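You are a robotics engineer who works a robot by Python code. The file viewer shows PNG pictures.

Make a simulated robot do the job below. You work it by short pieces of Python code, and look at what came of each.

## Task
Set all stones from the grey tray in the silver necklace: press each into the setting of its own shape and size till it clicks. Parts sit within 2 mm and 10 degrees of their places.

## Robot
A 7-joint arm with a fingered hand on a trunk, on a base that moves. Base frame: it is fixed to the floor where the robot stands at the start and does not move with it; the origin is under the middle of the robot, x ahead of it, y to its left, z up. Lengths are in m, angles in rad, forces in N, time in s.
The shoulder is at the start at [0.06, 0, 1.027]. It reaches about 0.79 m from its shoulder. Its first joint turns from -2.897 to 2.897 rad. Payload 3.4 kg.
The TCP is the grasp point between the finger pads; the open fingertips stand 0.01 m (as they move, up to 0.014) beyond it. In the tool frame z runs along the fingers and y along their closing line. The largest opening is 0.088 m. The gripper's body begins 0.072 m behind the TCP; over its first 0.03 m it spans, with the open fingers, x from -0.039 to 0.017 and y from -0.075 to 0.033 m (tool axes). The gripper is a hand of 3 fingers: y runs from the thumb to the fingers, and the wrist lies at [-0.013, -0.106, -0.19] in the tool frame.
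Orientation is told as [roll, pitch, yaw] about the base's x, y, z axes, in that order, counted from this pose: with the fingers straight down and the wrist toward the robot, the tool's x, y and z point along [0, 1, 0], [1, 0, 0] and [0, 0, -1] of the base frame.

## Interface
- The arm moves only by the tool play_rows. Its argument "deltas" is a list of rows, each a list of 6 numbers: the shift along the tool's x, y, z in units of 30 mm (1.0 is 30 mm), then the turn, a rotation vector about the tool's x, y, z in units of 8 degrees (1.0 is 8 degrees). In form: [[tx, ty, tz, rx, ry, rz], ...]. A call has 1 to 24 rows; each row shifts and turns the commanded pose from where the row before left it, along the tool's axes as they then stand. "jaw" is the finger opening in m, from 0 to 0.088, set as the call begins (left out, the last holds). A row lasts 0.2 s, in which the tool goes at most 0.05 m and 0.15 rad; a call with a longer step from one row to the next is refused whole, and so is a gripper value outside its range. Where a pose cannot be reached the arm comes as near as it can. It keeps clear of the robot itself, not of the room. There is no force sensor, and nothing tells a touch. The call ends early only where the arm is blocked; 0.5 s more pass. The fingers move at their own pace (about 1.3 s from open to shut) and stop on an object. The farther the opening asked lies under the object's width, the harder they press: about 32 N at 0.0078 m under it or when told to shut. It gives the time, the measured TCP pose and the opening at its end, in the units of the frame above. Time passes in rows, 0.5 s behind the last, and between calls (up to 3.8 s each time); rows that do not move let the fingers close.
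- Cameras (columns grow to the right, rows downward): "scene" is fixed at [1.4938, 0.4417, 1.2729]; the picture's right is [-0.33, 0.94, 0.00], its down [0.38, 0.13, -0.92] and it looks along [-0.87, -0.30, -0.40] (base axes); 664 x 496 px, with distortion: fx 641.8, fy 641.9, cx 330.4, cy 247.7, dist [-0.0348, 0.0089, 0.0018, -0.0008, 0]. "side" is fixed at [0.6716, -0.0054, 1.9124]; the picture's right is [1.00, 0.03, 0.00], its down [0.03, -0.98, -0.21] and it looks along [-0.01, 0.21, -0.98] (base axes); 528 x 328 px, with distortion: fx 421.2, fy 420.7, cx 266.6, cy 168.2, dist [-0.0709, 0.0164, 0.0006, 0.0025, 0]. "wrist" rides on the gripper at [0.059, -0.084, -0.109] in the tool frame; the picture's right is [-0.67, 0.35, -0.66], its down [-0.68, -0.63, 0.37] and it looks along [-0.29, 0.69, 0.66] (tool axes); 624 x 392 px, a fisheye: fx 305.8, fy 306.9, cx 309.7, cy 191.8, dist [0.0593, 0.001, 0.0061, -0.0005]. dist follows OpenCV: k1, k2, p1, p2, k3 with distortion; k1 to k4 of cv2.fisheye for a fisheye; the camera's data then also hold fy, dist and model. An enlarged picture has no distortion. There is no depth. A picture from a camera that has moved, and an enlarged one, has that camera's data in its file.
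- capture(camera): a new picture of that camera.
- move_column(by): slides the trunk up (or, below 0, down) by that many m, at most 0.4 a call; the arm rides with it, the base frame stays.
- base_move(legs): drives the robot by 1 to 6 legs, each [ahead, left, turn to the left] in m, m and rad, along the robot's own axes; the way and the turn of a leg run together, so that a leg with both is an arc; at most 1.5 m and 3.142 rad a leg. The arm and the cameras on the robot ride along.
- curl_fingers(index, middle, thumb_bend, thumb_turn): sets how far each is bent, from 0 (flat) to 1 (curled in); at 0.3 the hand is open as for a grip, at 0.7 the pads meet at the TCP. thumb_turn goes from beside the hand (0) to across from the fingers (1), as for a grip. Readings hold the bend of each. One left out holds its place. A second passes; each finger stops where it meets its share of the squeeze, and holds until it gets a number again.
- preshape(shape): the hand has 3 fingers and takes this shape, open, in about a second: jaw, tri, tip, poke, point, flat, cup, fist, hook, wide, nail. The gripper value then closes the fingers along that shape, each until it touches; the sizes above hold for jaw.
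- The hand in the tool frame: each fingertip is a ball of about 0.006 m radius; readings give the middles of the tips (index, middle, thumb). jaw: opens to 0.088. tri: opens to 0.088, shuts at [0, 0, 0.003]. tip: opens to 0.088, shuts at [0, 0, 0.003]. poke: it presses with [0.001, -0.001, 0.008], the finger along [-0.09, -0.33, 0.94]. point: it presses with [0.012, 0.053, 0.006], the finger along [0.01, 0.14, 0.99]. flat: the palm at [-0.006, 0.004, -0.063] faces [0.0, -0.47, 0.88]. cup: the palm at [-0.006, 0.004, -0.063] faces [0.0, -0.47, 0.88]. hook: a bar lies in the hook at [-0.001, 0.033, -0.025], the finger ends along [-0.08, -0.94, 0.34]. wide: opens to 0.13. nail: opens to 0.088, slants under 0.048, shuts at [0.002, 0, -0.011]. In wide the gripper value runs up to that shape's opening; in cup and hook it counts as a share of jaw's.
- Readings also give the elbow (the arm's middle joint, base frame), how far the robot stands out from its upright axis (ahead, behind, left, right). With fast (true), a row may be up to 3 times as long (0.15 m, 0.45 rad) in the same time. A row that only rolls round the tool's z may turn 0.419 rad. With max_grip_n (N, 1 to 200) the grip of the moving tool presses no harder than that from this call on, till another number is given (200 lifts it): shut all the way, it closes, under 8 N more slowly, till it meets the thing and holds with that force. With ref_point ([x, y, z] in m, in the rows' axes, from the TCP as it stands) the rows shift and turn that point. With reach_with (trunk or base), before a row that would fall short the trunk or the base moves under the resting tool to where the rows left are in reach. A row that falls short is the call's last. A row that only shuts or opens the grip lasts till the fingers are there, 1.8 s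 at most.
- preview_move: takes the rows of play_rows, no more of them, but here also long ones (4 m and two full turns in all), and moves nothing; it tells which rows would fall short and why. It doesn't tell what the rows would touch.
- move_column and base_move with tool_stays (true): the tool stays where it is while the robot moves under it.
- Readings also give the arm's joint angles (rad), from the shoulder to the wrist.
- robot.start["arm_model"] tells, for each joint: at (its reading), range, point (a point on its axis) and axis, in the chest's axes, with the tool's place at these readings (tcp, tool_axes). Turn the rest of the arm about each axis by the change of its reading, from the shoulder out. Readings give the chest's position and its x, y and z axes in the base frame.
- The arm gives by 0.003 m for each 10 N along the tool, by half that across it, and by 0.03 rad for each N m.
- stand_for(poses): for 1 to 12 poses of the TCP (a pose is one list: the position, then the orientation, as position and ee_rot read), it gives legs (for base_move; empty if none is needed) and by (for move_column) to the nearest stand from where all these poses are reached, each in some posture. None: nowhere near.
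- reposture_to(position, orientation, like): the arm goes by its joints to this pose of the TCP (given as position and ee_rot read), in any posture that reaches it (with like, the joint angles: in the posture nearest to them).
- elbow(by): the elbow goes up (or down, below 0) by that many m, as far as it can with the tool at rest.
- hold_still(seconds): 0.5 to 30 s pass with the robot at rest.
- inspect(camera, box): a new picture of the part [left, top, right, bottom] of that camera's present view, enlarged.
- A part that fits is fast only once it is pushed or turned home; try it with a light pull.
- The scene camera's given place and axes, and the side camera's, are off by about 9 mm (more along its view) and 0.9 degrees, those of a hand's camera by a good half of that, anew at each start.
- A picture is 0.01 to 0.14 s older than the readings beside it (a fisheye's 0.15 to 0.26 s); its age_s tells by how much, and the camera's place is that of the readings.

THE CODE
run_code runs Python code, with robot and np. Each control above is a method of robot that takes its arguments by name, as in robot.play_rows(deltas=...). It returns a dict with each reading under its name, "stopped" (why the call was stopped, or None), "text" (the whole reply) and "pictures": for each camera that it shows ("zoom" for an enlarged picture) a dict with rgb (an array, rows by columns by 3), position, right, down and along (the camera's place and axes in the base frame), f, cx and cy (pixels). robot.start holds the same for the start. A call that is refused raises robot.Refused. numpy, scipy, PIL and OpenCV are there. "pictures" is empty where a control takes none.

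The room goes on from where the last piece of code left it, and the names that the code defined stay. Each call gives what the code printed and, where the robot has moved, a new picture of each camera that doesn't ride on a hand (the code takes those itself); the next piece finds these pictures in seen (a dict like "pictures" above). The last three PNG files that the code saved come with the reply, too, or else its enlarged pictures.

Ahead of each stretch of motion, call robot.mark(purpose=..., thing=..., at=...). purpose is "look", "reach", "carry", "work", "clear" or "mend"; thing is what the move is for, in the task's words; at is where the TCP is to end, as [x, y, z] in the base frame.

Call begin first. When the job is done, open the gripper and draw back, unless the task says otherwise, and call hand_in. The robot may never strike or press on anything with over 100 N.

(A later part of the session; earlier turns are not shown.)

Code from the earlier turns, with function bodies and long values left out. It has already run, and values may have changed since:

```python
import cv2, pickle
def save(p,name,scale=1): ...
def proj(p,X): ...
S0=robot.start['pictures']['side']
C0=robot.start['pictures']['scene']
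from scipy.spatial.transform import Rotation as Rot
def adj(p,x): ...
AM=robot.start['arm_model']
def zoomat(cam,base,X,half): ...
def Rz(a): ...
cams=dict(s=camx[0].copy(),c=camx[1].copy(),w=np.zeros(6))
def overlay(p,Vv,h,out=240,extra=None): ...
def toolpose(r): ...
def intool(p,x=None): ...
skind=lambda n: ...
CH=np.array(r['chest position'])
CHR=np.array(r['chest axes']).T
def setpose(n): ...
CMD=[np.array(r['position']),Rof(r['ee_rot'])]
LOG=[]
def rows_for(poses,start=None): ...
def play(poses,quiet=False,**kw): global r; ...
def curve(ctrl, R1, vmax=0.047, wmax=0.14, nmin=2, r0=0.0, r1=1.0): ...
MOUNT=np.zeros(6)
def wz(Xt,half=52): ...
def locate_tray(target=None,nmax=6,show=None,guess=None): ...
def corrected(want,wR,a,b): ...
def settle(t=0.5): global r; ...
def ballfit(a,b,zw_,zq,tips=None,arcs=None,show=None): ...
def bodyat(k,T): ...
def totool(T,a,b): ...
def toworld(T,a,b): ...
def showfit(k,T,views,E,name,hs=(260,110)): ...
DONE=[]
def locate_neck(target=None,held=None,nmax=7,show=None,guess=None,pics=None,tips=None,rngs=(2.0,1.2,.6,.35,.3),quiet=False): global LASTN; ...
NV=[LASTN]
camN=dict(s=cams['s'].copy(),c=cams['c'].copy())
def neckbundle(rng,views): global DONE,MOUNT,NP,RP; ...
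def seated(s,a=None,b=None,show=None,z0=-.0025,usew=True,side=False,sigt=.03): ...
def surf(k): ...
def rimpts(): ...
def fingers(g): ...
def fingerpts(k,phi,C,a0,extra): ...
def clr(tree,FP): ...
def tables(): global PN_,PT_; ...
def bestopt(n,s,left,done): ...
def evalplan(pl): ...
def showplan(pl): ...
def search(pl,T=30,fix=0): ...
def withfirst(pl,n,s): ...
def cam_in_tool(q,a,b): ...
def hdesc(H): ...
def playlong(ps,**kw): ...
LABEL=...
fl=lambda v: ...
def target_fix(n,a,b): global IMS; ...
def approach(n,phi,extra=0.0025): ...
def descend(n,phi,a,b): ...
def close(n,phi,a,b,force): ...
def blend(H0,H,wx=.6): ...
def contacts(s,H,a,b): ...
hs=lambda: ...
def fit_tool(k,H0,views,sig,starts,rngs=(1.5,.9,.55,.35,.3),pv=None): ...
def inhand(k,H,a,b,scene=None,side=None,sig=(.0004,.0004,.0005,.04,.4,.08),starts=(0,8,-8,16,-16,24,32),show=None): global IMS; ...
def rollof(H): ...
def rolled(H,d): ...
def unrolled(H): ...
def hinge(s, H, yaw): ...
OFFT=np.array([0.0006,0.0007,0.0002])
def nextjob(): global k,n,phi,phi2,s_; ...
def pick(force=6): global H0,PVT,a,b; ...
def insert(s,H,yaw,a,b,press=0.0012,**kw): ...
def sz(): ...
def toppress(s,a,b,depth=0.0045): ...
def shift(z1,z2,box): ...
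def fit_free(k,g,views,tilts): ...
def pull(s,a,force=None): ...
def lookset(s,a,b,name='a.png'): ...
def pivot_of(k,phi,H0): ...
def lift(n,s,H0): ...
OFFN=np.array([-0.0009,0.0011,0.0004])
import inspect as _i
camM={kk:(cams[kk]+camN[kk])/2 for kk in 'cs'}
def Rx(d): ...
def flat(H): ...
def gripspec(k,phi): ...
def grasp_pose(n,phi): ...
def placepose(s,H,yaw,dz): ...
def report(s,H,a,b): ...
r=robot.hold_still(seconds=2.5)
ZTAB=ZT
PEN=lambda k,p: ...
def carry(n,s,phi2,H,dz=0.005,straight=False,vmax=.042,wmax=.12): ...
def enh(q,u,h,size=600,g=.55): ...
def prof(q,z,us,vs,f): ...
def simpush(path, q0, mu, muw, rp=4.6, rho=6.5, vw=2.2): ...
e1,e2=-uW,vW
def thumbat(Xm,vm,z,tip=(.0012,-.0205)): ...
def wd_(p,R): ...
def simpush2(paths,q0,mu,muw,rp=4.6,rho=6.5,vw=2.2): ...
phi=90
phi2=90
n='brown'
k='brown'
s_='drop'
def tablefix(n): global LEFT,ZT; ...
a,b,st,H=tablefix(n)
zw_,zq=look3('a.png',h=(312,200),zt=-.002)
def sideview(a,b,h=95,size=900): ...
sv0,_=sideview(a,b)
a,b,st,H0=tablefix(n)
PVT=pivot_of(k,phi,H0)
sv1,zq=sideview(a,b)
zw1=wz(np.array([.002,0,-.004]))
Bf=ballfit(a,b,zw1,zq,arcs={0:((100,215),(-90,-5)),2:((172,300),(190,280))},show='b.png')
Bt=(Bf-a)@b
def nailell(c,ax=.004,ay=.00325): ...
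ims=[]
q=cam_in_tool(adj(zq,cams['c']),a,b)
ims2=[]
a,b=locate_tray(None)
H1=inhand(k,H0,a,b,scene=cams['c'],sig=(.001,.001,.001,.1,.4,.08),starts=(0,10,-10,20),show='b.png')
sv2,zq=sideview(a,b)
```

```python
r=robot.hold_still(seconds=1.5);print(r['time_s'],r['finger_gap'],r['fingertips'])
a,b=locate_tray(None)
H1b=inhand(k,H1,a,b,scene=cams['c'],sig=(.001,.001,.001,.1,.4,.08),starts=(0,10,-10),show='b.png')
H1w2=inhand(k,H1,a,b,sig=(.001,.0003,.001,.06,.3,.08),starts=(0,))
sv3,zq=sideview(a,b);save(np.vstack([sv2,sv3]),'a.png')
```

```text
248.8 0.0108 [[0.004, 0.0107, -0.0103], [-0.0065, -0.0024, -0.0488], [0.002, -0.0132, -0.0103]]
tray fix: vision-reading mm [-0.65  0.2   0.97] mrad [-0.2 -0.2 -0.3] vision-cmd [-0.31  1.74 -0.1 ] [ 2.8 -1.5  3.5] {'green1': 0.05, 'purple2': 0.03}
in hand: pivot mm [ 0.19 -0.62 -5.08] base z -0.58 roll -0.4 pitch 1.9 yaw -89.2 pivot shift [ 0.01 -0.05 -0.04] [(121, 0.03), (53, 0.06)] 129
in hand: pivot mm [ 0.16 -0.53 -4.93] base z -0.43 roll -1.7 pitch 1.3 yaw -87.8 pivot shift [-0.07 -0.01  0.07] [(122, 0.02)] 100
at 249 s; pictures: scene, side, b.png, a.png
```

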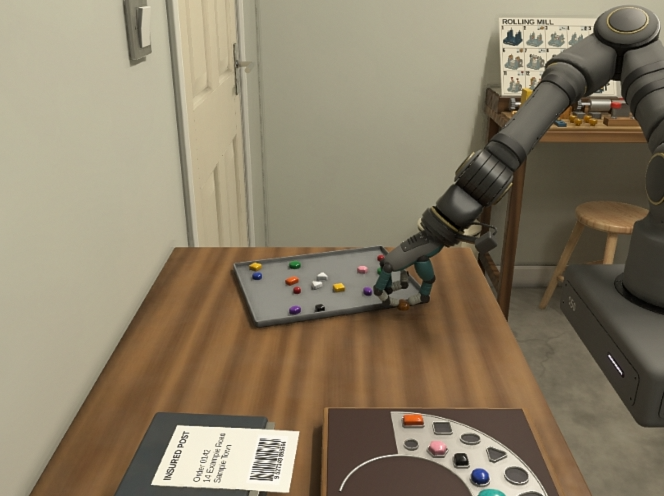

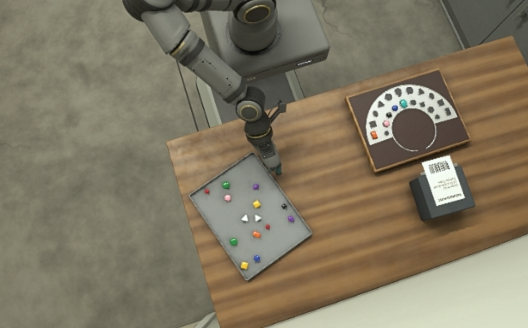

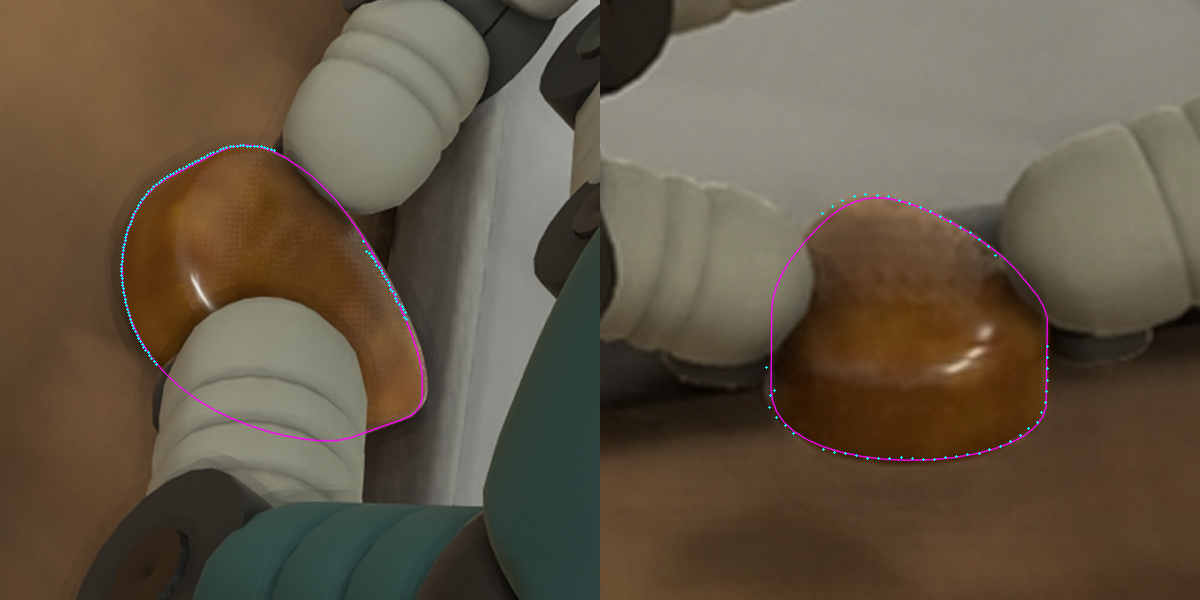

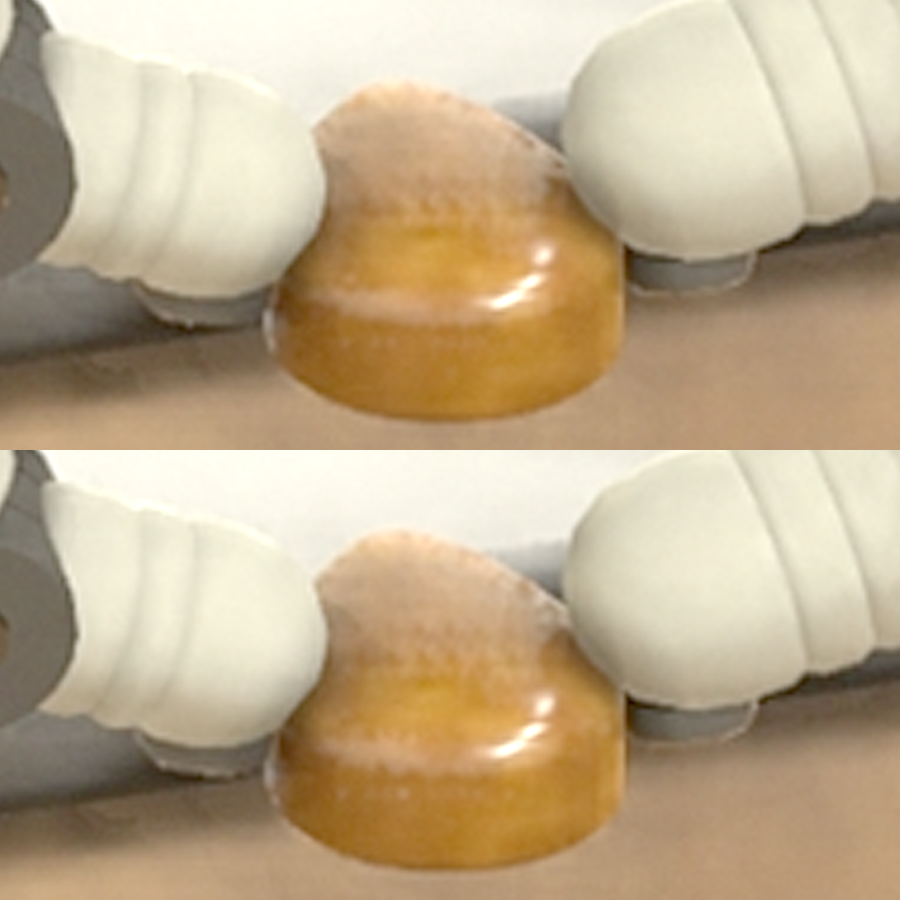

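```python
H1=H1w2
yaw=np.degrees(setpose(s_)[1])+phi2;want,wR=placepose(s_,H1,yaw,0.005);tgt=want-OFFN
mid=np.array([0.84,0.295,0.832])
ps=curve([CMD[0]+[0.02,0.003,.006],mid-[.07,.035,.008],mid],wR,vmax=.03,wmax=.11,r0=0,r1=1)
pv=robot.preview_move(deltas=rows_for(ps[:24]))['text'].split('\n')[0];print(len(ps),'rows;',pv);print(np.round([wd_(p,R) for p,R in ps],3))
assert 'every row is in reach' in pv
robot.mark(purpose='carry',thing=LABEL[k],at=fl(want-[0,0,.007]))
play(ps);settle();print(r['joint angles'])
a,b=toolpose(r);a=a+(OFFT+OFFN)/2*0+np.array([-.0006,0,.0004])
H1c=inhand(k,H1,a,b,sig=(.001,.0003,.001,.06,.3,.08),starts=(0,10,-10),show='a.png')
```

```text
19 rows; every row is in reach
[0.267 0.269 0.271 0.274 0.28  0.285 0.292 0.299 0.307 0.316 0.324 0.334 0.343 0.352 0.359 0.364 0.369 0.371 0.372]
t 253.4 pos [0.8405 0.2951 0.8317] err mm [ 0.5  0.1 -0.3] rot mrad [ 4.  0. -2.] gap 0.0109 tips [0.004, 0.0107, -0.0103] [0.0032, -0.0136, -0.0108]  {"joints allow a turn about the tool's z of": [6.283, -2.618]}
[0.56, 0.583, 0.649, 1.983, 0.482, 0.71, -1.904]
in hand: pivot mm [ 1.45 -0.48 -4.57] base z -0.08 roll -2.6 pitch 1.4 yaw -87.1 pivot shift [1.26 0.02 0.33] [(132, 0.01)] 121
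at 254 s; pictures: scene, side, a.png
```

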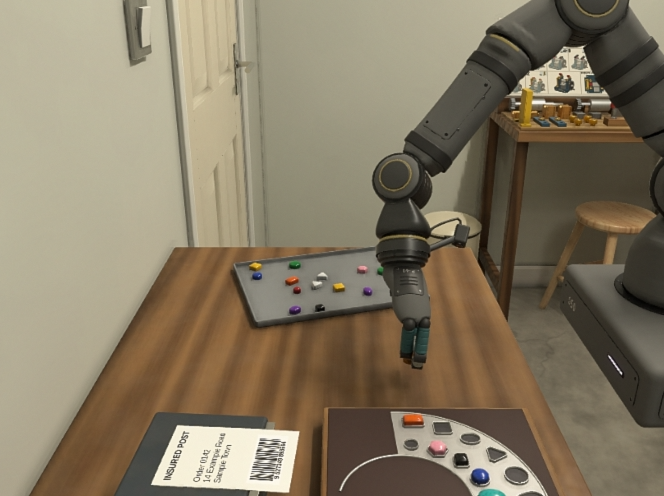

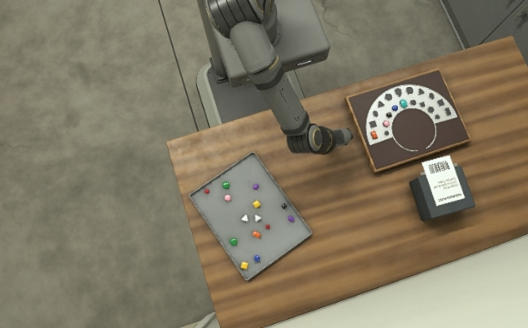

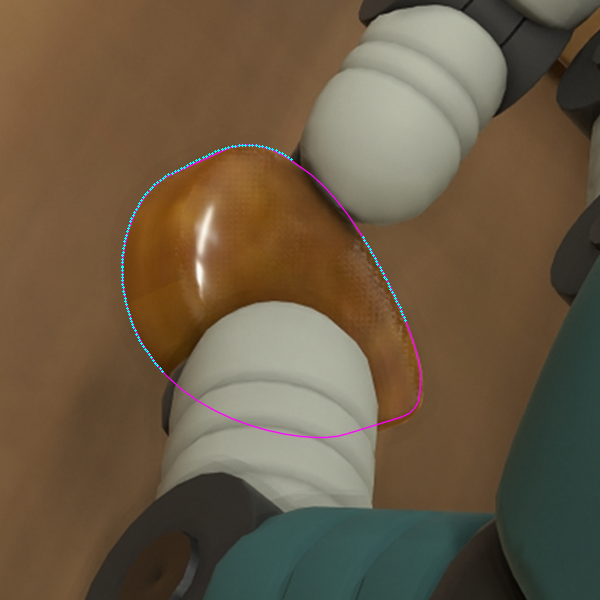

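```python
AXs=np.array(AM['axis']);AXs/=np.linalg.norm(AXs,axis=1)[:,None];PTs=np.array(AM['point']);AT=np.array(AM['at']);TC0=np.array(AM['tcp']);TA0=np.array(AM['tool_axes']).T;RNG=np.array(AM['range'])
def fk(q,jac=False):
    R=np.eye(3);t=np.zeros(3);ax=[];pt=[]
    for i in range(7):
        ax.append(R@AXs[i]);pt.append(R@PTs[i]+t)
        w=AXs[i];K=np.array([[0,-w[2],w[1]],[w[2],0,-w[0]],[-w[1],w[0],0]]);d=q[i]-AT[i];Ri=np.eye(3)+np.sin(d)*K+(1-np.cos(d))*K@K
        t=t+R@(PTs[i]-Ri@PTs[i]);R=R@Ri
    p=R@TC0+t;Rt=R@TA0
    if not jac: return CH+CHR@p,CHR@Rt
    ax=np.array(ax);J=np.vstack([CHR@np.cross(ax,p-np.array(pt)).T,CHR@ax.T]);return CH+CHR@p,CHR@Rt,J
for l in LOG[-4:]:
    p,R=fk(np.array(l[2]['joint angles']));tp,tR=toolpose(l[2]);print(np.round((p-tp)*1000,1),np.round(Rot.from_matrix(R@tR.T).as_rotvec()*1000))
def ikstep(q,p,R,it=8):
    for _ in range(it):
        a_,b_,J=fk(q,True);e=np.r_[p-a_,Rot.from_matrix(R@b_.T).as_rotvec()];q=q+np.linalg.solve(J.T@J+1e-6*np.eye(7),J.T@e)
    return q
def jtraj(q0,poses,q1=None):
    Q=[np.array(q0,float)]
    for p,R in poses: Q.append(ikstep(Q[-1],p,R))
    Q=np.array(Q)
    if q1 is not None:
        s=np.r_[0,np.cumsum(np.linalg.norm(np.diff(Q,axis=0),axis=1))];s/=s[-1]
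        for it in range(40):
            d=np.array(q1)-Q[-1]
            Q[1:]=[ikstep(Q[i+1]+.25*d*s[i+1],*poses[i],it=3) for i in range(len(poses))]
            Q[1:-1]=[ikstep(.5*Q[i]+.25*(Q[i-1]+Q[i+1]),*poses[i-1],it=2) for i in range(1,len(Q)-1)]
    return Q
def bias(Q,dt=.2):
    out=[]
    for q0_,q1_ in zip(Q[:-1],Q[1:]):
        q=(q0_+q1_)/2;v=(q1_-q0_)/dt;e=.02;p,R=fk(q);out.append(-R.T@(fk(q+e*v)[0]-2*p+fk(q-e*v)[0])/e**2*dt)
    return np.array(out)
def li(t): return [i for i,l in enumerate(LOG) if abs(l[2]['time_s']-t)<.05][0]
keep=[CMD[0].copy(),CMD[1].copy()]
def replay(t0,t1,ctrl,**kw):
    l0,l1=LOG[li(t0)],LOG[li(t1)];CMD[0],CMD[1]=l0[0],l0[1];ps=curve(ctrl(l0[0],l1[0]),l1[1],**kw);CMD[0],CMD[1]=keep
    q0_,q1_=np.array(l0[2]['joint angles']),np.array(l1[2]['joint angles']);Qf=jtraj(q0_,ps);Q=jtraj(q0_,ps,q1_)
    print(t0,len(ps),'rows; free end err',np.round(Qf[-1]-q1_,2),'fit err',np.round(np.abs(Q[-1]-q1_).max(),2),'sum bias (tool xyz, m/s)',np.round(bias(Q).sum(0),3),'free',np.round(bias(Qf).sum(0),3));return Q
Z=lambda z:np.array([0,0,z])
old=lambda p,t:[p+Z(.065),t+Z(.06),t+Z(.025),t]
Q=replay(133.1,137.3,old,r0=.03,r1=.95)
Q=replay(166.9,171.2,old,r0=.03,r1=.95)
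Q=replay(185.5,191.4,old,r0=.03,r1=.95);print(np.round(np.cumsum(bias(Q),0),2).T)
Q=replay(200.6,207.1,lambda p,t:[p+Z(.09),t+Z(.045),t+Z(.02),t],vmax=.04,r0=.03,r1=.95)
Q=replay(221.3,229.3,lambda p,t:[p+Z(.06),t+Z(.05),t+Z(.025),t],vmax=.042,wmax=.135,r0=.03,r1=.95);print(np.round(np.cumsum(bias(Q),0),2).T)
Q=replay(246.8,253.4,lambda p,t:[p+[0.02,0.003,.006],t-[.07,.035,.008],t],vmax=.03,wmax=.11)
```

```text
[-1.1  0.6 -3.5] [ 1. -2.  3.]
[-1.1  0.7 -4. ] [ 1. -1. -1.]
[-0.8 -0.2 -1.2] [ 1. -1.  1.]
[-1.2 -0.3 -1.1] [-1.  1. -1.]
133.1 15 rows; free end err [ 0.01  0.    0.01 -0.    0.06  0.   -0.06] fit err 0.0 sum bias (tool xyz, m/s) [ 0.042  0.228 -0.061] free [ 0.044  0.227 -0.056]
166.9 13 rows; free end err [-0.    0.   -0.01 -0.    0.02  0.01 -0.02] fit err 0.01 sum bias (tool xyz, m/s) [0.108 0.174 0.004] free [0.073 0.097 0.143]
185.5 17 rows; free end err [-0.14  0.29 -0.25 -0.01  0.65  0.17 -0.46] fit err 0.01 sum bias (tool xyz, m/s) [ 0.182  0.198 -0.09 ] free [ 0.211  0.2   -0.076]
[[ 0.   -0.   -0.    0.01  0.02  0.05  0.07  0.09  0.11  0.13  0.15  0.17  0.17  0.18  0.18  0.18  0.18]
 [ 0.    0.01  0.02  0.05  0.07  0.09  0.1   0.11  0.12  0.14  0.15  0.17  0.18  0.19  0.19  0.2   0.2 ]
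 [-0.   -0.01 -0.03 -0.05 -0.07 -0.09 -0.1  -0.09 -0.09 -0.08 -0.08 -0.08 -0.08 -0.08 -0.09 -0.09 -0.09]]
200.6 11 rows; free end err [ 0.    0.    0.   -0.   -0.01 -0.    0.01] fit err 0.01 sum bias (tool xyz, m/s) [-0.054  0.1   -0.012] free [-0.054  0.099 -0.011]
221.3 25 rows; free end err [-0.48 -0.19 -0.85 -0.02  0.59  0.22 -0.31] fit err 0.02 sum bias (tool xyz, m/s) [ 0.284  0.377 -0.08 ] free [ 0.239  0.534 -0.12 ]
[[-0.   -0.   -0.   -0.01 -0.01 -0.01 -0.   -0.    0.02  0.06  0.08  0.1   0.12  0.15  0.18  0.21  0.24  0.26  0.27  0.28  0.28  0.28  0.28  0.28  0.28]
 [ 0.    0.    0.01  0.02  0.05  0.1   0.17  0.29  0.09  0.22  0.29  0.34  0.39  0.42  0.44  0.45  0.44  0.43  0.41  0.4   0.38  0.38  0.38  0.38  0.38]
 [-0.   -0.   -0.   -0.01 -0.02 -0.04 -0.06 -0.11  0.03 -0.02 -0.04 -0.04 -0.04 -0.05 -0.05 -0.05 -0.06 -0.06 -0.07 -0.07 -0.08 -0.08 -0.08 -0.08 -0.08]]
246.8 19 rows; free end err [ 0.53  0.84  0.83  0.    1.65 -1.66 -2.07] fit err 2.18 sum bias (tool xyz, m/s) [-0.032 -0.009  0.183] free [-0.053 -0.032  0.062]
at 254 s; pictures: none, as the robot has not moved
```

```python
offv=np.array([-.0006,0,.0004])
dz=(a[2]-H1c[0][2])-ZTAB+0.0003;print(dz)
robot.mark(purpose='mend',thing='brown stone, creeping in the pinch',at=fl(a-[0,0,dz]))
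ps=curve([CMD[0]-[0,0,dz]],CMD[1],vmax=.008)
play(ps);play([(CMD[0],CMD[1])],jaw=0.0195);settle()
a,b=toolpose(r);a=a+offv
def freefix(k,H,a,b,cam=None,show='a.png'):
    global PVT
    PVT=H[0]+[0,0,-.004]
    Hn=inhand(k,H,a,b,scene=cam,sig=(.002,.002,.0007,.003,.003,.1),starts=(0,),show=show);return Hn
Hs=totool((np.r_[toworld(H1c,a,b)[0][:2],ZTAB],Rz(np.arctan2(*toworld(H1c,a,b)[1][[1,0],0]))),a,b)
Hs=freefix(k,Hs,a,b,camM['c']);Hs1=freefix(k,Hs,a,b,None,None)
```

```text
0.03127001472651384
t 255.5 pos [0.842  0.2965 0.8006] err mm [ 2.   1.5 -0.1] rot mrad [ 4.  0. -2.] gap 0.0109 tips [0.004, 0.0107, -0.0103] [0.0032, -0.0136, -0.0108]  {"joints allow a turn about the tool's z of": [6.283, -2.618]}
t 256.9 pos [0.8419 0.2964 0.8003] err mm [ 1.9  1.4 -0.4] rot mrad [ 4.  0. -2.] gap 0.0186 tips [0.0014, 0.016, -0.0106] [0.0025, -0.0168, -0.0115]  {"joints allow a turn about the tool's z of": [6.283, -2.618]}
in hand: pivot mm [ 1.79 -1.04 -5.3 ] base z -0.80 roll 0.2 pitch 0.0 yaw -89.0 pivot shift [ 0.12 -0.45 -0.4 ] [(182, 0.02), (1, 0.04)] 159
in hand: pivot mm [ 1.89 -1.27 -5.55] base z -1.05 roll 0.2 pitch 0.0 yaw -89.3 pivot shift [ 0.09 -0.23 -0.25] [(182, 0.02)] 165
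at 257 s; pictures: scene, side, a.png
```

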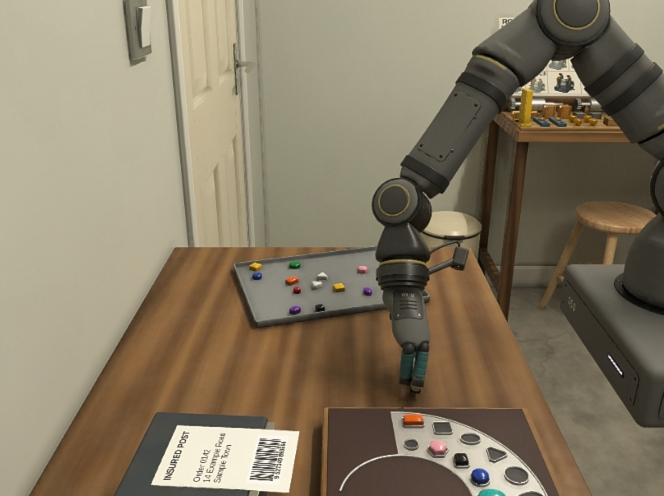

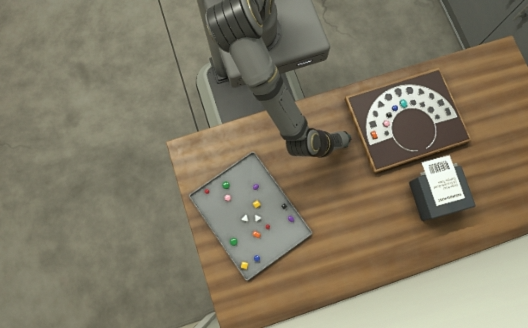

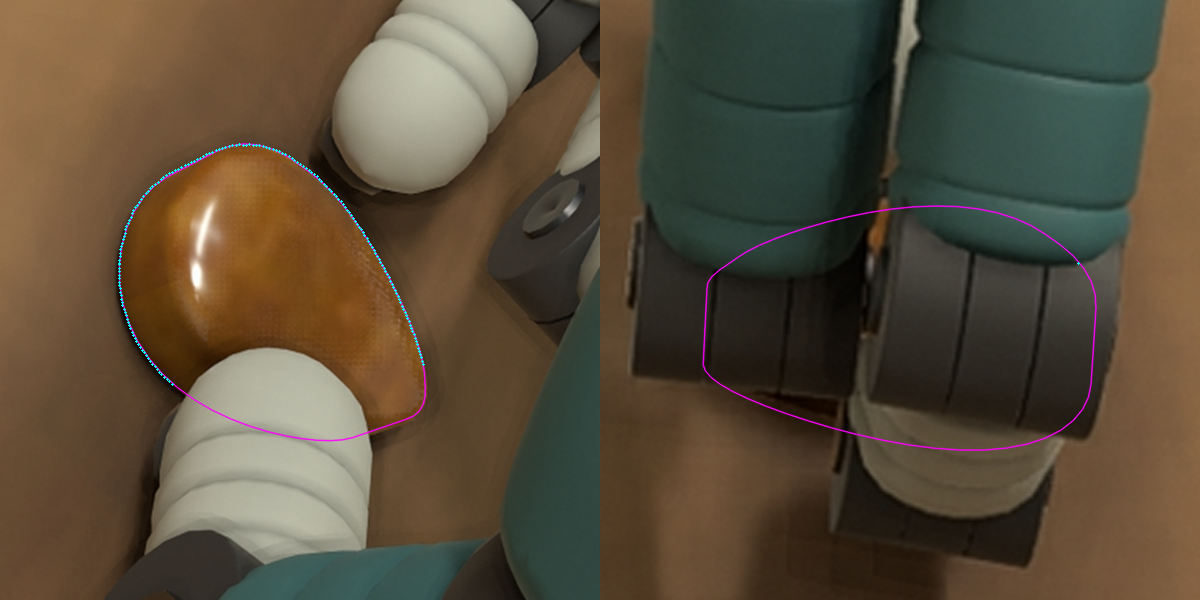

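```python
def rangefit(k,H,q,tips=None):
    for _ in range(3): H,(sc,x,E,rs)=fit_tool(k,H,[q],(.002,.002,.003,.002,.002,.1),(0,))
    return H,rs
Hr,rs=rangefit(k,H,intool(zw_,MOUNT));print('old view: known',hdesc(H),'\n   free',hdesc(Hr),rs)
Hr2,rs=rangefit(k,Hs1,intool(wz(Hs1[0]+[0,0,-.004]),MOUNT));print('now free',hdesc(Hr2),rs)
```

```text
old view: known pivot mm [-1.53 -0.5  -7.04] base z -2.54 roll -0.1 pitch 0.1 yaw -89.8 
   free pivot mm [-1.32 -0.94 -7.49] base z -2.99 roll -0.1 pitch 0.1 yaw -90.8 [(145, 0.04)]
now free pivot mm [ 1.95 -1.43 -5.73] base z -1.23 roll 0.1 pitch -0.0 yaw -89.6 [(181, 0.02)]
at 257 s; pictures: 1154_zoom.png
```

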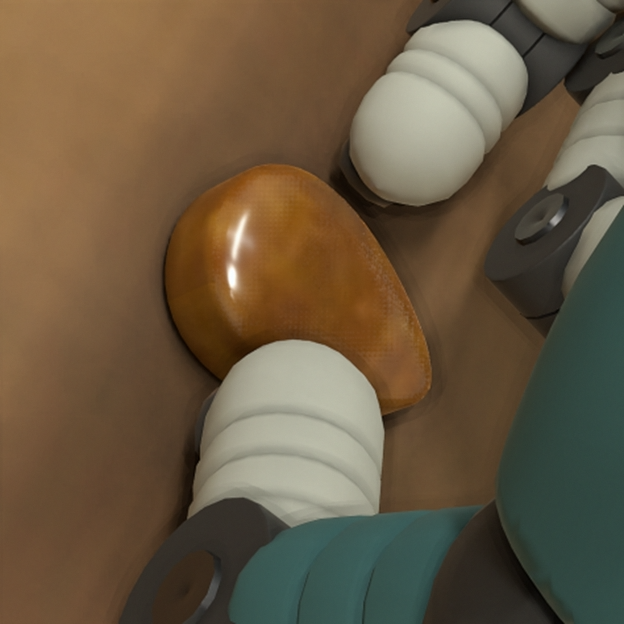

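```python
d=np.array([.00425,-.0006,.0011])
play([(CMD[0]+b@d*f,CMD[1]) for f in(.5,1)]);settle()
Hp=(Hs[0]-d,Hs[1])
Hr2,rs=rangefit(k,Hp,intool(wz(Hp[0]+[0,0,-.004]),MOUNT));corr=H[0]-Hr[0];Hp=(Hr2[0]+corr,Hr2[1]);print(hdesc(Hp),rs,'widest x',(Hp[0]+Hp[1]@[-.0032,0,0])[0]*1000)
```

```text
t 258.2 pos [0.8384 0.2991 0.7999] err mm [0.3 0.2 0.3] rot mrad [ 2.  1. -1.] gap 0.0186 tips [0.0014, 0.016, -0.0106] [0.0025, -0.0168, -0.0115]  {"joints allow a turn about the tool's z of": [6.283, -2.618]}
pivot mm [-2.21 -0.31 -5.79] base z -1.29 roll 0.2 pitch 0.0 yaw -89.6 [(152, 0.02)] widest x 0.9724408704849812
at 259 s; pictures: scene, side, 1157_zoom.png
```

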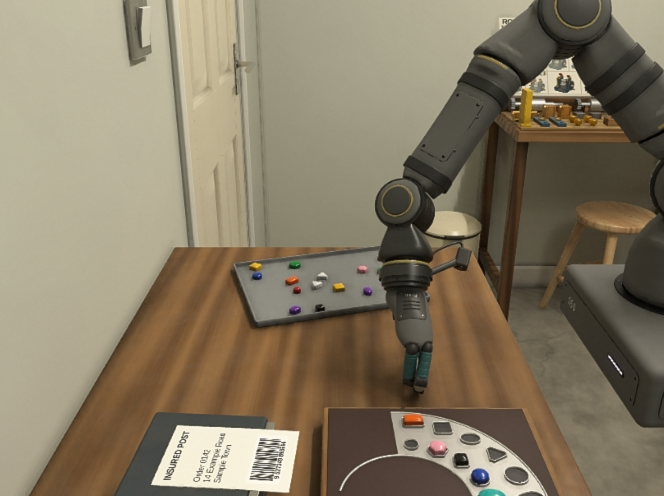

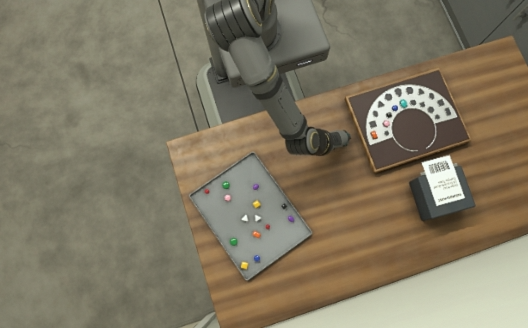

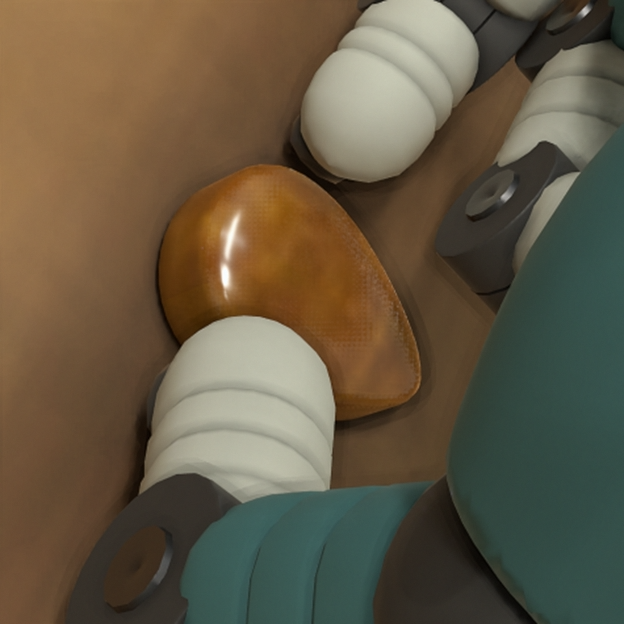

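```python
d=np.array([.0002,0,.0005])
play([(CMD[0]+b@d,CMD[1])]*3,jaw=0.0,max_grip_n=6);settle();print(r['finger_gap'],r['fingertips'])
Hr2,rs=rangefit(k,Hp,intool(wz(Hp[0]+[0,0,-.004]),MOUNT));H0=(Hr2[0]+corr*.6,Hr2[1]);print(hdesc(H0),rs,'widest x',(H0[0]+H0[1]@[-.0032,0,0])[0]*1000)
PVT=np.array([.0015,H0[0][1],H0[0][2]-.004])
robot.mark(purpose='carry',thing=LABEL[k],at=fl(setpose(s_)[0]))
play([(CMD[0]+[0,0,dz],CMD[1]) for dz in(.003,.010,.015)],max_grip_n=10);settle();print(r['finger_gap'],r['fingertips'])
a,b=toolpose(r);a=a+offv
H1=inhand(k,H0,a,b,sig=(.001,.0003,.001,.06,.3,.08),starts=(0,10,-10),show='a.png');print('widest x',(H1[0]+H1[1]@[-.0032,0,.004])[0]*1000)
```

```text
t 260.0 pos [0.8388 0.2992 0.8   ] err mm [0.7 0.1 0.9] rot mrad [ 4.  1. -2.] gap 0.0122 tips [0.0028, 0.0117, -0.0109] [0.0019, -0.015, -0.0124]  {"joints allow a turn about the tool's z of": [6.283, -2.618]}
0.0125 [[0.0028, 0.0117, -0.0109], [-0.007, -0.0028, -0.0463], [0.0019, -0.015, -0.0124]]
pivot mm [-1.9  -0.96 -5.01] base z -0.51 roll 0.2 pitch 0.0 yaw -88.5 [(151, 0.03)] widest x 1.2871669641584214
t 261.6 pos [0.8383 0.2999 0.8134] err mm [ 0.2  0.8 -0.7] rot mrad [ 4.  1. -2.] gap 0.0113 tips [0.0018, 0.0104, -0.0104] [0.0021, -0.0148, -0.0106]  {"joints allow a turn about the tool's z of": [6.283, -2.618]}
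0.0113 [[0.0018, 0.0104, -0.0104], [-0.0069, -0.0026, -0.0492], [0.0021, -0.0148, -0.0106]]
in hand: pivot mm [-1.83 -1.07 -4.62] base z -0.13 roll 1.4 pitch -1.8 yaw -88.9 pivot shift [ 0.05 -0.07  0.46] [(122, 0.02)] 116
widest x 1.3529023220275327
at 262 s; pictures: scene, side, a.png
```

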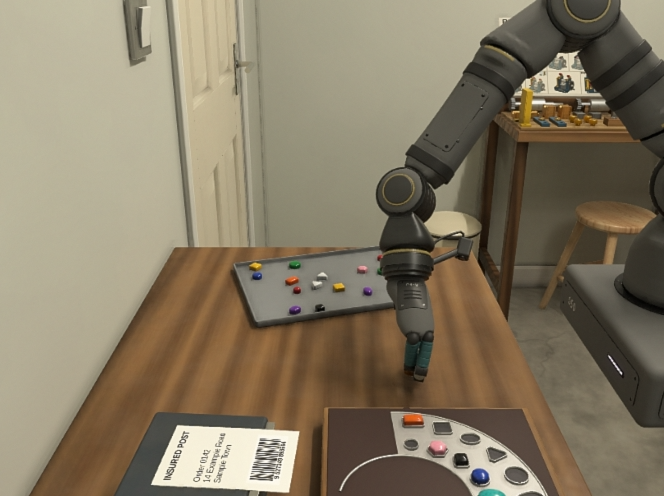

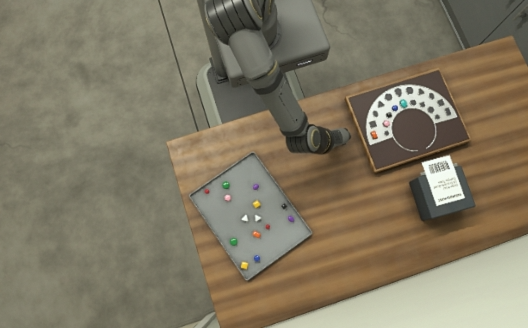

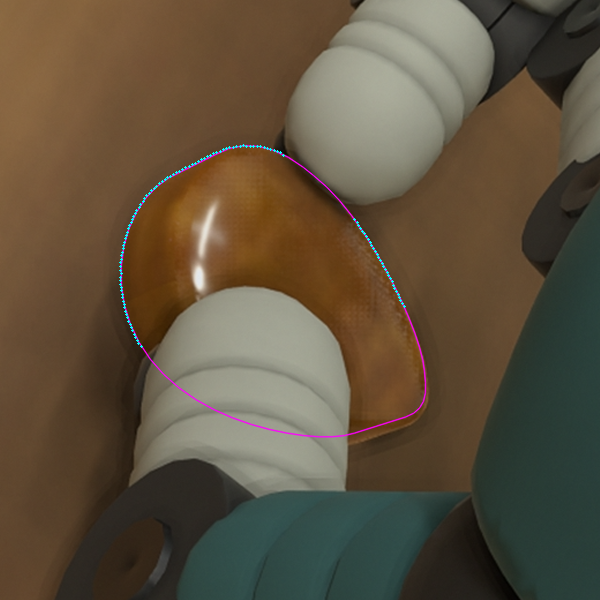

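```python
src=_i.getsource(fit_tool).replace("if j==0: ok&=~hidden(q['position']+d*np.linalg.norm(Vv.mean(0)-q['position']),tips,skip=(0,1,2,6),grow=-.0014)","if j==0: Xe=q['position']+d*np.linalg.norm(Vv.mean(0)-q['position']);ok&=~(hidden(Xe,tips,skip=(0,1,2,4,5,6),grow=-.0014)|hidden(Xe,tips,skip=(0,1,2,3,5,6),grow=-.004))")
SRC={'fit_tool':src};exec(src)
H1=inhand(k,H0,a,b,sig=(.001,.0006,.001,.06,.3,.08),starts=(0,10,-10),show='a.png');print('widest x',(H1[0]+H1[1]@[-.0032,0,.004])[0]*1000)
```

```text
in hand: pivot mm [-1.56 -1.73 -5.36] base z -0.86 roll 3.2 pitch -0.8 yaw -92.4 pivot shift [ 0.29 -0.53 -0.17] [(178, 0.02)] 150
widest x 1.6011763427517272
at 262 s; pictures: a.png
```

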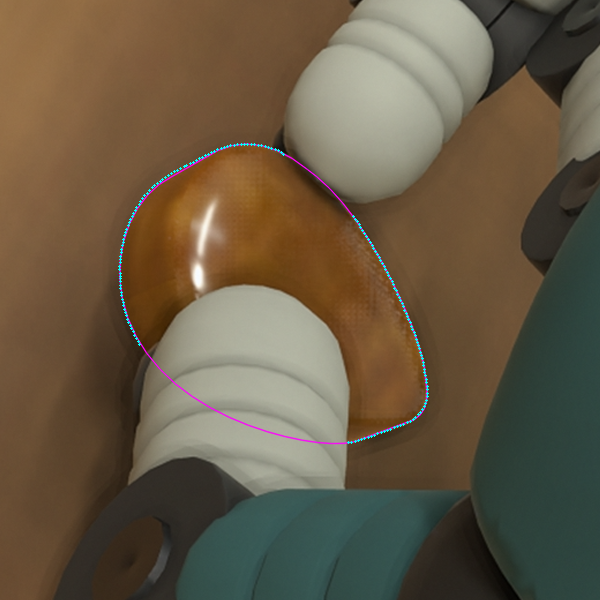

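```python
want,wR=placepose(s_,H1,yaw,0.005);tgt=want-OFFN
ps=curve([CMD[0]+[0,0,.065],tgt+[0,0,.035],tgt+[0,0,.018],tgt],wR,vmax=.035,r0=.03,r1=.95)
pv=robot.preview_move(deltas=rows_for(ps[:24]))['text'].split('\n')[0];print(len(ps),'rows;',pv);print(np.round([p for p,_ in ps],3))
assert 'every row is in reach' in pv and all(p[2]>0.845 for p,_ in ps[3:-3])
play(ps);settle()
a,b=locate_neck(held=(k,H1));NV.append(LASTN);print('gap',r['finger_gap'],'joints',r['joint angles'])
H2=inhand(k,H1,a,b,scene=camN['c'],sig=(.001,.0006,.001,.06,.3,.08),starts=(0,8,-8,16),show='a.png')
report(s_,H2,a,b)
```

```text
11 rows; every row is in reach
[[0.839 0.3   0.822]
 [0.848 0.308 0.837]
 [0.87  0.326 0.85 ]
 [0.895 0.346 0.857]
 [0.92  0.367 0.861]
 [0.946 0.389 0.862]
 [0.971 0.41  0.86 ]
 [0.995 0.429 0.856]
 [1.011 0.443 0.849]
 [1.018 0.449 0.839]
 [1.018 0.449 0.833]]
t 265.5 pos [1.0184 0.4492 0.8344] err mm [0.6 0.3 1.1] rot mrad [ 2.  1. -1.] gap 0.0113 tips [0.0018, 0.0104, -0.0104] [0.0021, -0.0148, -0.0106]  {"joints allow a turn about the tool's z of": [0.873, -2.793]}
neck fix: vision-reading mm [-1.5   0.02 -0.65] mrad [-0.4 -0.1  1. ] vision-cmd [-1.01  0.47  0.6 ] [ 1.5  0.7 -0.1] {'drop': (43, 0.02), 'greenR': (54, 0.03), 'greenL': (88, 0.02), 'blueL': (24, 0.09)}
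gap 0.0108 joints [-0.01, 0.604, 0.728, 1.984, 0.466, 0.367, -1.45]
in hand: pivot mm [-1.64 -1.66 -5.21] base z -0.71 roll 1.9 pitch -0.4 yaw -90.1 pivot shift [-0.03 -0.06  0.09] [(159, 0.02)] 137
stone vs drop (tool x,y; height) mm [-0.59 -0.29  5.12] yaw 2.3
at 266 s; pictures: scene, side, a.png
```

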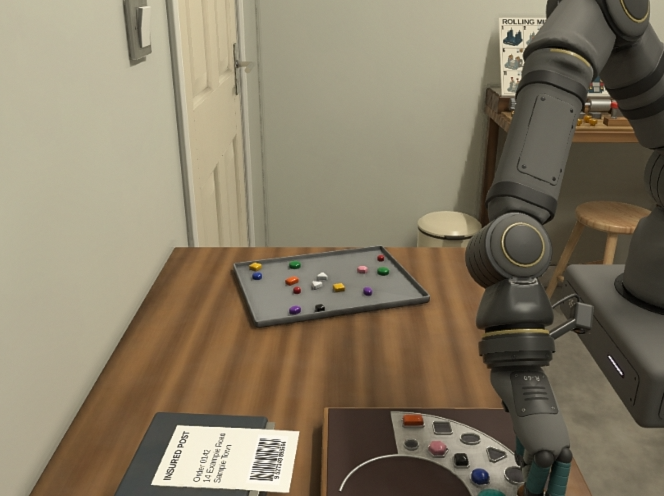

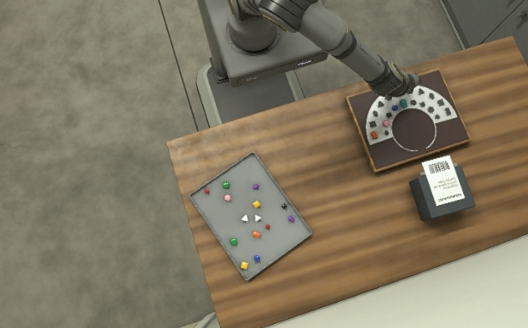

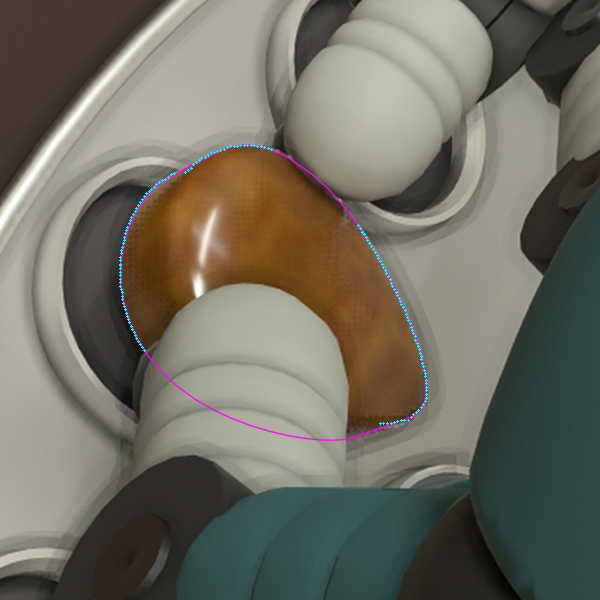

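```python
qz=intool(wz(H2[0]+[0,0,-.004]),MOUNT)
for sg,rn in(((.001,.001,.001,.15,.3,.15),(2,1.4,.9,.55,.35,.3)),((.001,.0003,.001,.15,.3,.15),(1.2,1.2,.9,.7,.55,.35,.3))):
    Hn,(sc,x,E,rs)=fit_tool(k,H2,[qz],sg,(0,6,-6),rngs=rn,pv=PVT);print(hdesc(Hn),rs,round(sc))
im1=showfit(k,Hn,[(qz,None)],E,None,[170])[0]
im2=enh(qz,proj(qz,bodyat(k,Hn).mean(0))[0],170,600,.6)
X=toworld(H2,a,b)[0]+[0,0,.004];q3=adj(zoomat('side',adj(S0,camN['s']),X,(44,27)),camN['s'])
save(np.hstack([im1,im2]),'a.png');save(overlay(q3,bodyat(k,toworld(Hn,a,b)),70,500),'b.png')
```

```text
pivot mm [-1.61 -1.76 -5.34] base z -0.84 roll 1.9 pitch -0.2 yaw -90.1 [(157, 0.02)] 136
pivot mm [-1.65 -1.69 -5.26] base z -0.76 roll 2.1 pitch -0.3 yaw -90.2 [(156, 0.02)] 136
at 266 s; pictures: a.png, b.png
```

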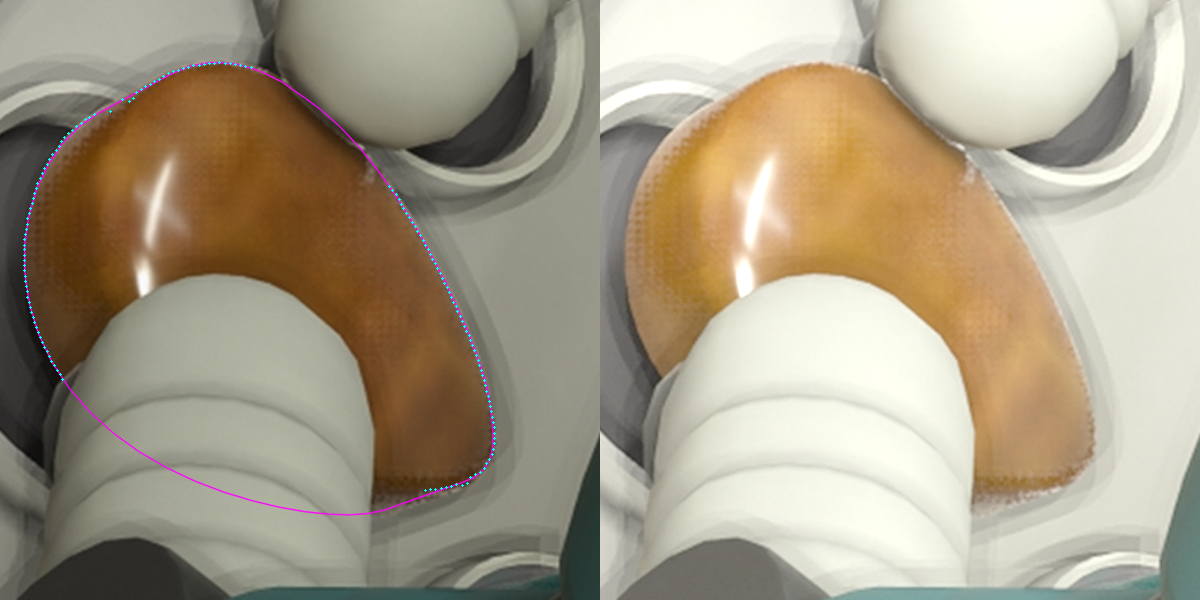

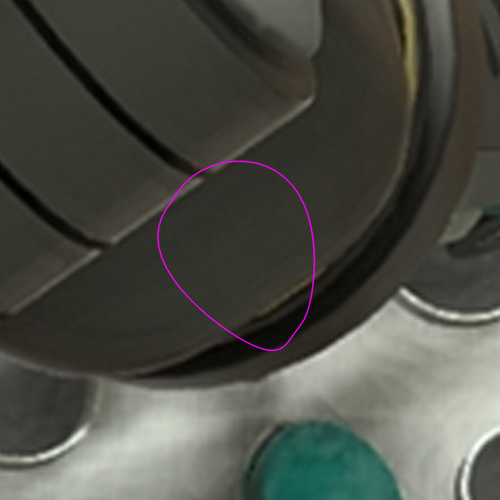

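```python
def hmix(A,B,f=.5):
    R=Rot.from_rotvec(Rot.from_matrix(B[1]@A[1].T).as_rotvec()*f).as_matrix()@A[1];return (A[0]*(1-f)+B[0]*f,R)
H2=hmix(H1,H2,.6);report(s_,H2,a,b)
def insert(s,H,yaw,a,b,press=0.0045,force=12):
    path,wR=hinge(s,H,yaw);tp_,tR_=corrected(path[0],wR,a,b);off=tp_-path[0];dz=CMD[0][2]-tp_[2]
    robot.mark(purpose='work',thing='press the '+LABEL[skind(s)]+' into its setting',at=fl(path[-1]))
    ps=[tp_+[0,0,dz-.0002]]+[tp_+[0,0,z] for z in np.linspace(dz-.001,0,max(2,int(dz/.0018)+1))]
    if path[0][2]-path[-1][2]>0.0012: ps+=[p+off for p in path[1:]]
    else: ps+=[path[-1]+off]
    ps+=[ps[-1]-[0,0,press]]
    play([(p,tR_) for p in ps],**(dict(max_grip_n=force) if force else {}));settle()
    X,a0=setpose(s);a,b=locate_neck(held=(skind(s),totool((X-[0,0,.0021],Rz(a0)),*toolpose(r))));print('TCP over rim',round((a-X)[2]*1000,2),'err in tool',np.round(b.T@(a-path[-1])*1000,2),r['finger_gap'])
    return a,b
a,b=insert(s_,H2,yaw,a,b,press=0.0045,force=None)
x=seated(s_,a,b,show='a.png',z0=-.002)
```

```text
stone vs drop (tool x,y; height) mm [-0.57 -0.32  5.15] yaw 1.4
t 267.6 pos [1.0177 0.449  0.8266] err mm [-0.2 -0.5  5.1] rot mrad [ 4. -3.  3.] gap 0.0104 tips [0.0032, 0.0107, -0.0096] [0.0015, -0.0138, -0.011]  {"joints allow a turn about the tool's z of": [6.283, -2.793]}
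neck fix: vision-reading mm [-0.44  0.82 -0.28] mrad [-0.5 -0.5 -0.2] vision-cmd [-0.78  0.33  4.71] [ 4.3 -2.8  2.8] {'drop': (4, 0.04), 'greenL': (78, 0.01), 'blueL': (21, 0.13)}
TCP over rim -3.12 err in tool [-0.21  0.17  0.39] 0.0107
seated drop mm [-0.06 -0.1  -2.08] rot deg [-1.4  0.3  0.6] [(53, 0.04)]
at 268 s; pictures: scene, side, a.png
```

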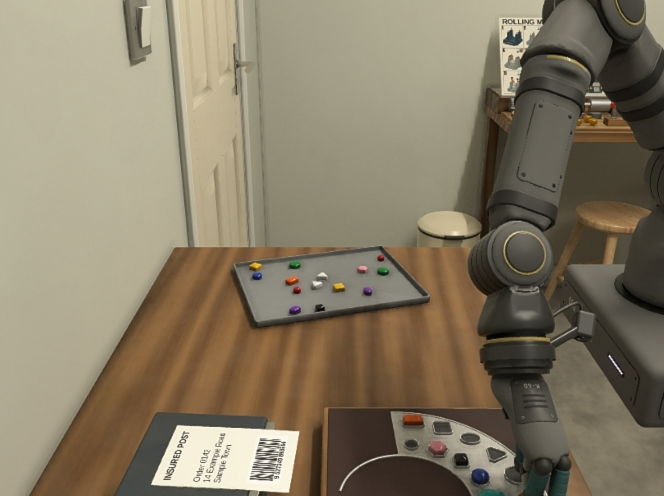

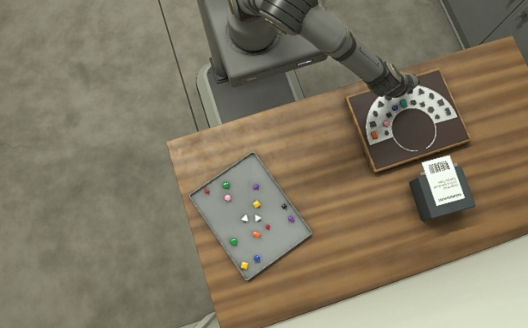

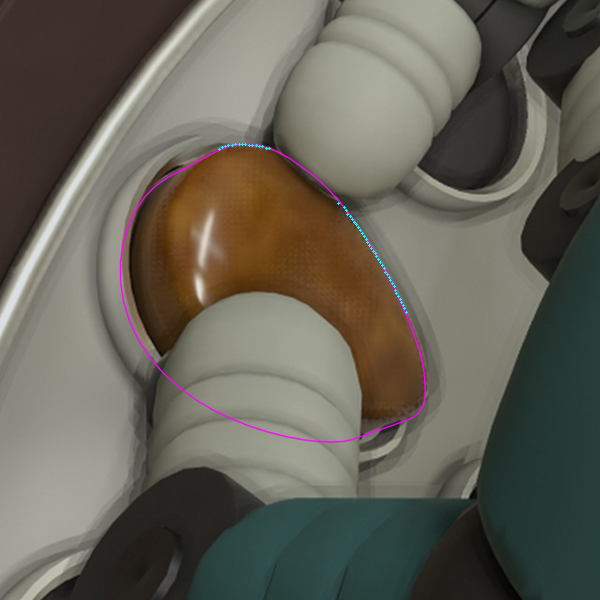

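```python
a,b=pull(s_,a)
ims=lookset(s_,a,b)
x=seated(s_,a,b,z0=-.002)
```

```text
t 269.5 pos [1.0175 0.4502 0.8321] err mm [-0.4  0.7  0.5] rot mrad [3. 0. 5.] gap 0.0001 tips [0.0034, 0.0041, -0.0094] [0.0019, -0.0076, -0.0115]  {"joints allow a turn about the tool's z of": [6.283, -2.793]}
neck fix: vision-reading mm [-0.43  0.08 -0.49] mrad [-0.2 -0.4 -0.5] vision-cmd [-1.07  0.79  0.08] [ 2.5 -0.3  4.4] {'greenL': (142, 0.02), 'blueL': (22, 0.09)}
TCP over rim 2.38 gap 0.0001 [[0.0061, 0.0019, -0.0109], [-0.0075, -0.0025, -0.0409], [0.0016, -0.0052, -0.0127]]
seated drop mm [-0.05 -0.1  -2.83] rot deg [ 0.3 -0.1  0.1] [(20, 0.02)]
at 270 s; pictures: scene, side, a.png
```

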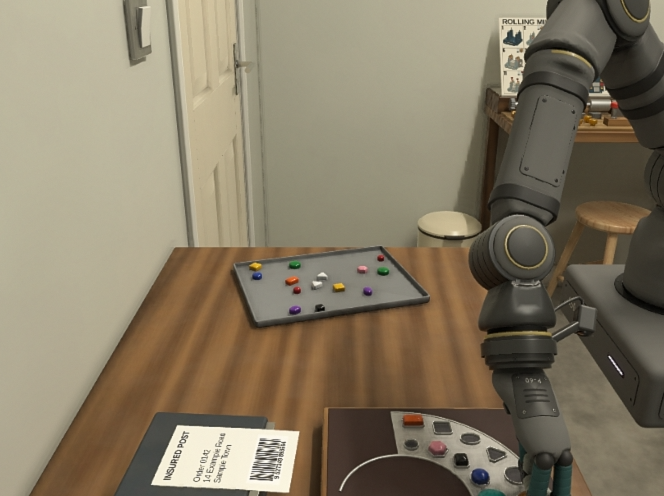

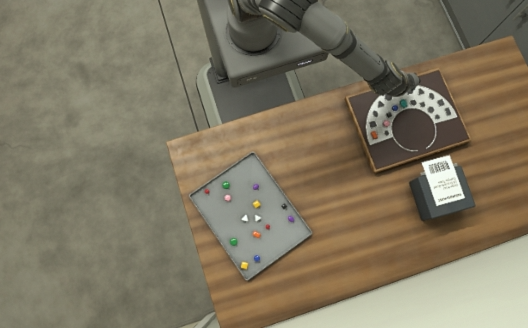

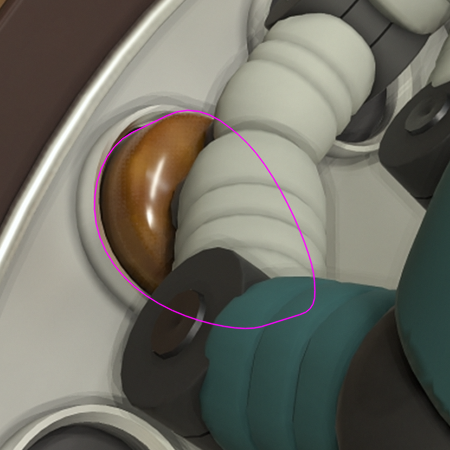

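```python
DONE.append('drop');GOV=None
print(OFFN,OFFT)
```

```text
[-0.0009  0.0011  0.0004] [0.0006 0.0007 0.0002]
at 270 s; pictures: none, as the robot has not moved
```

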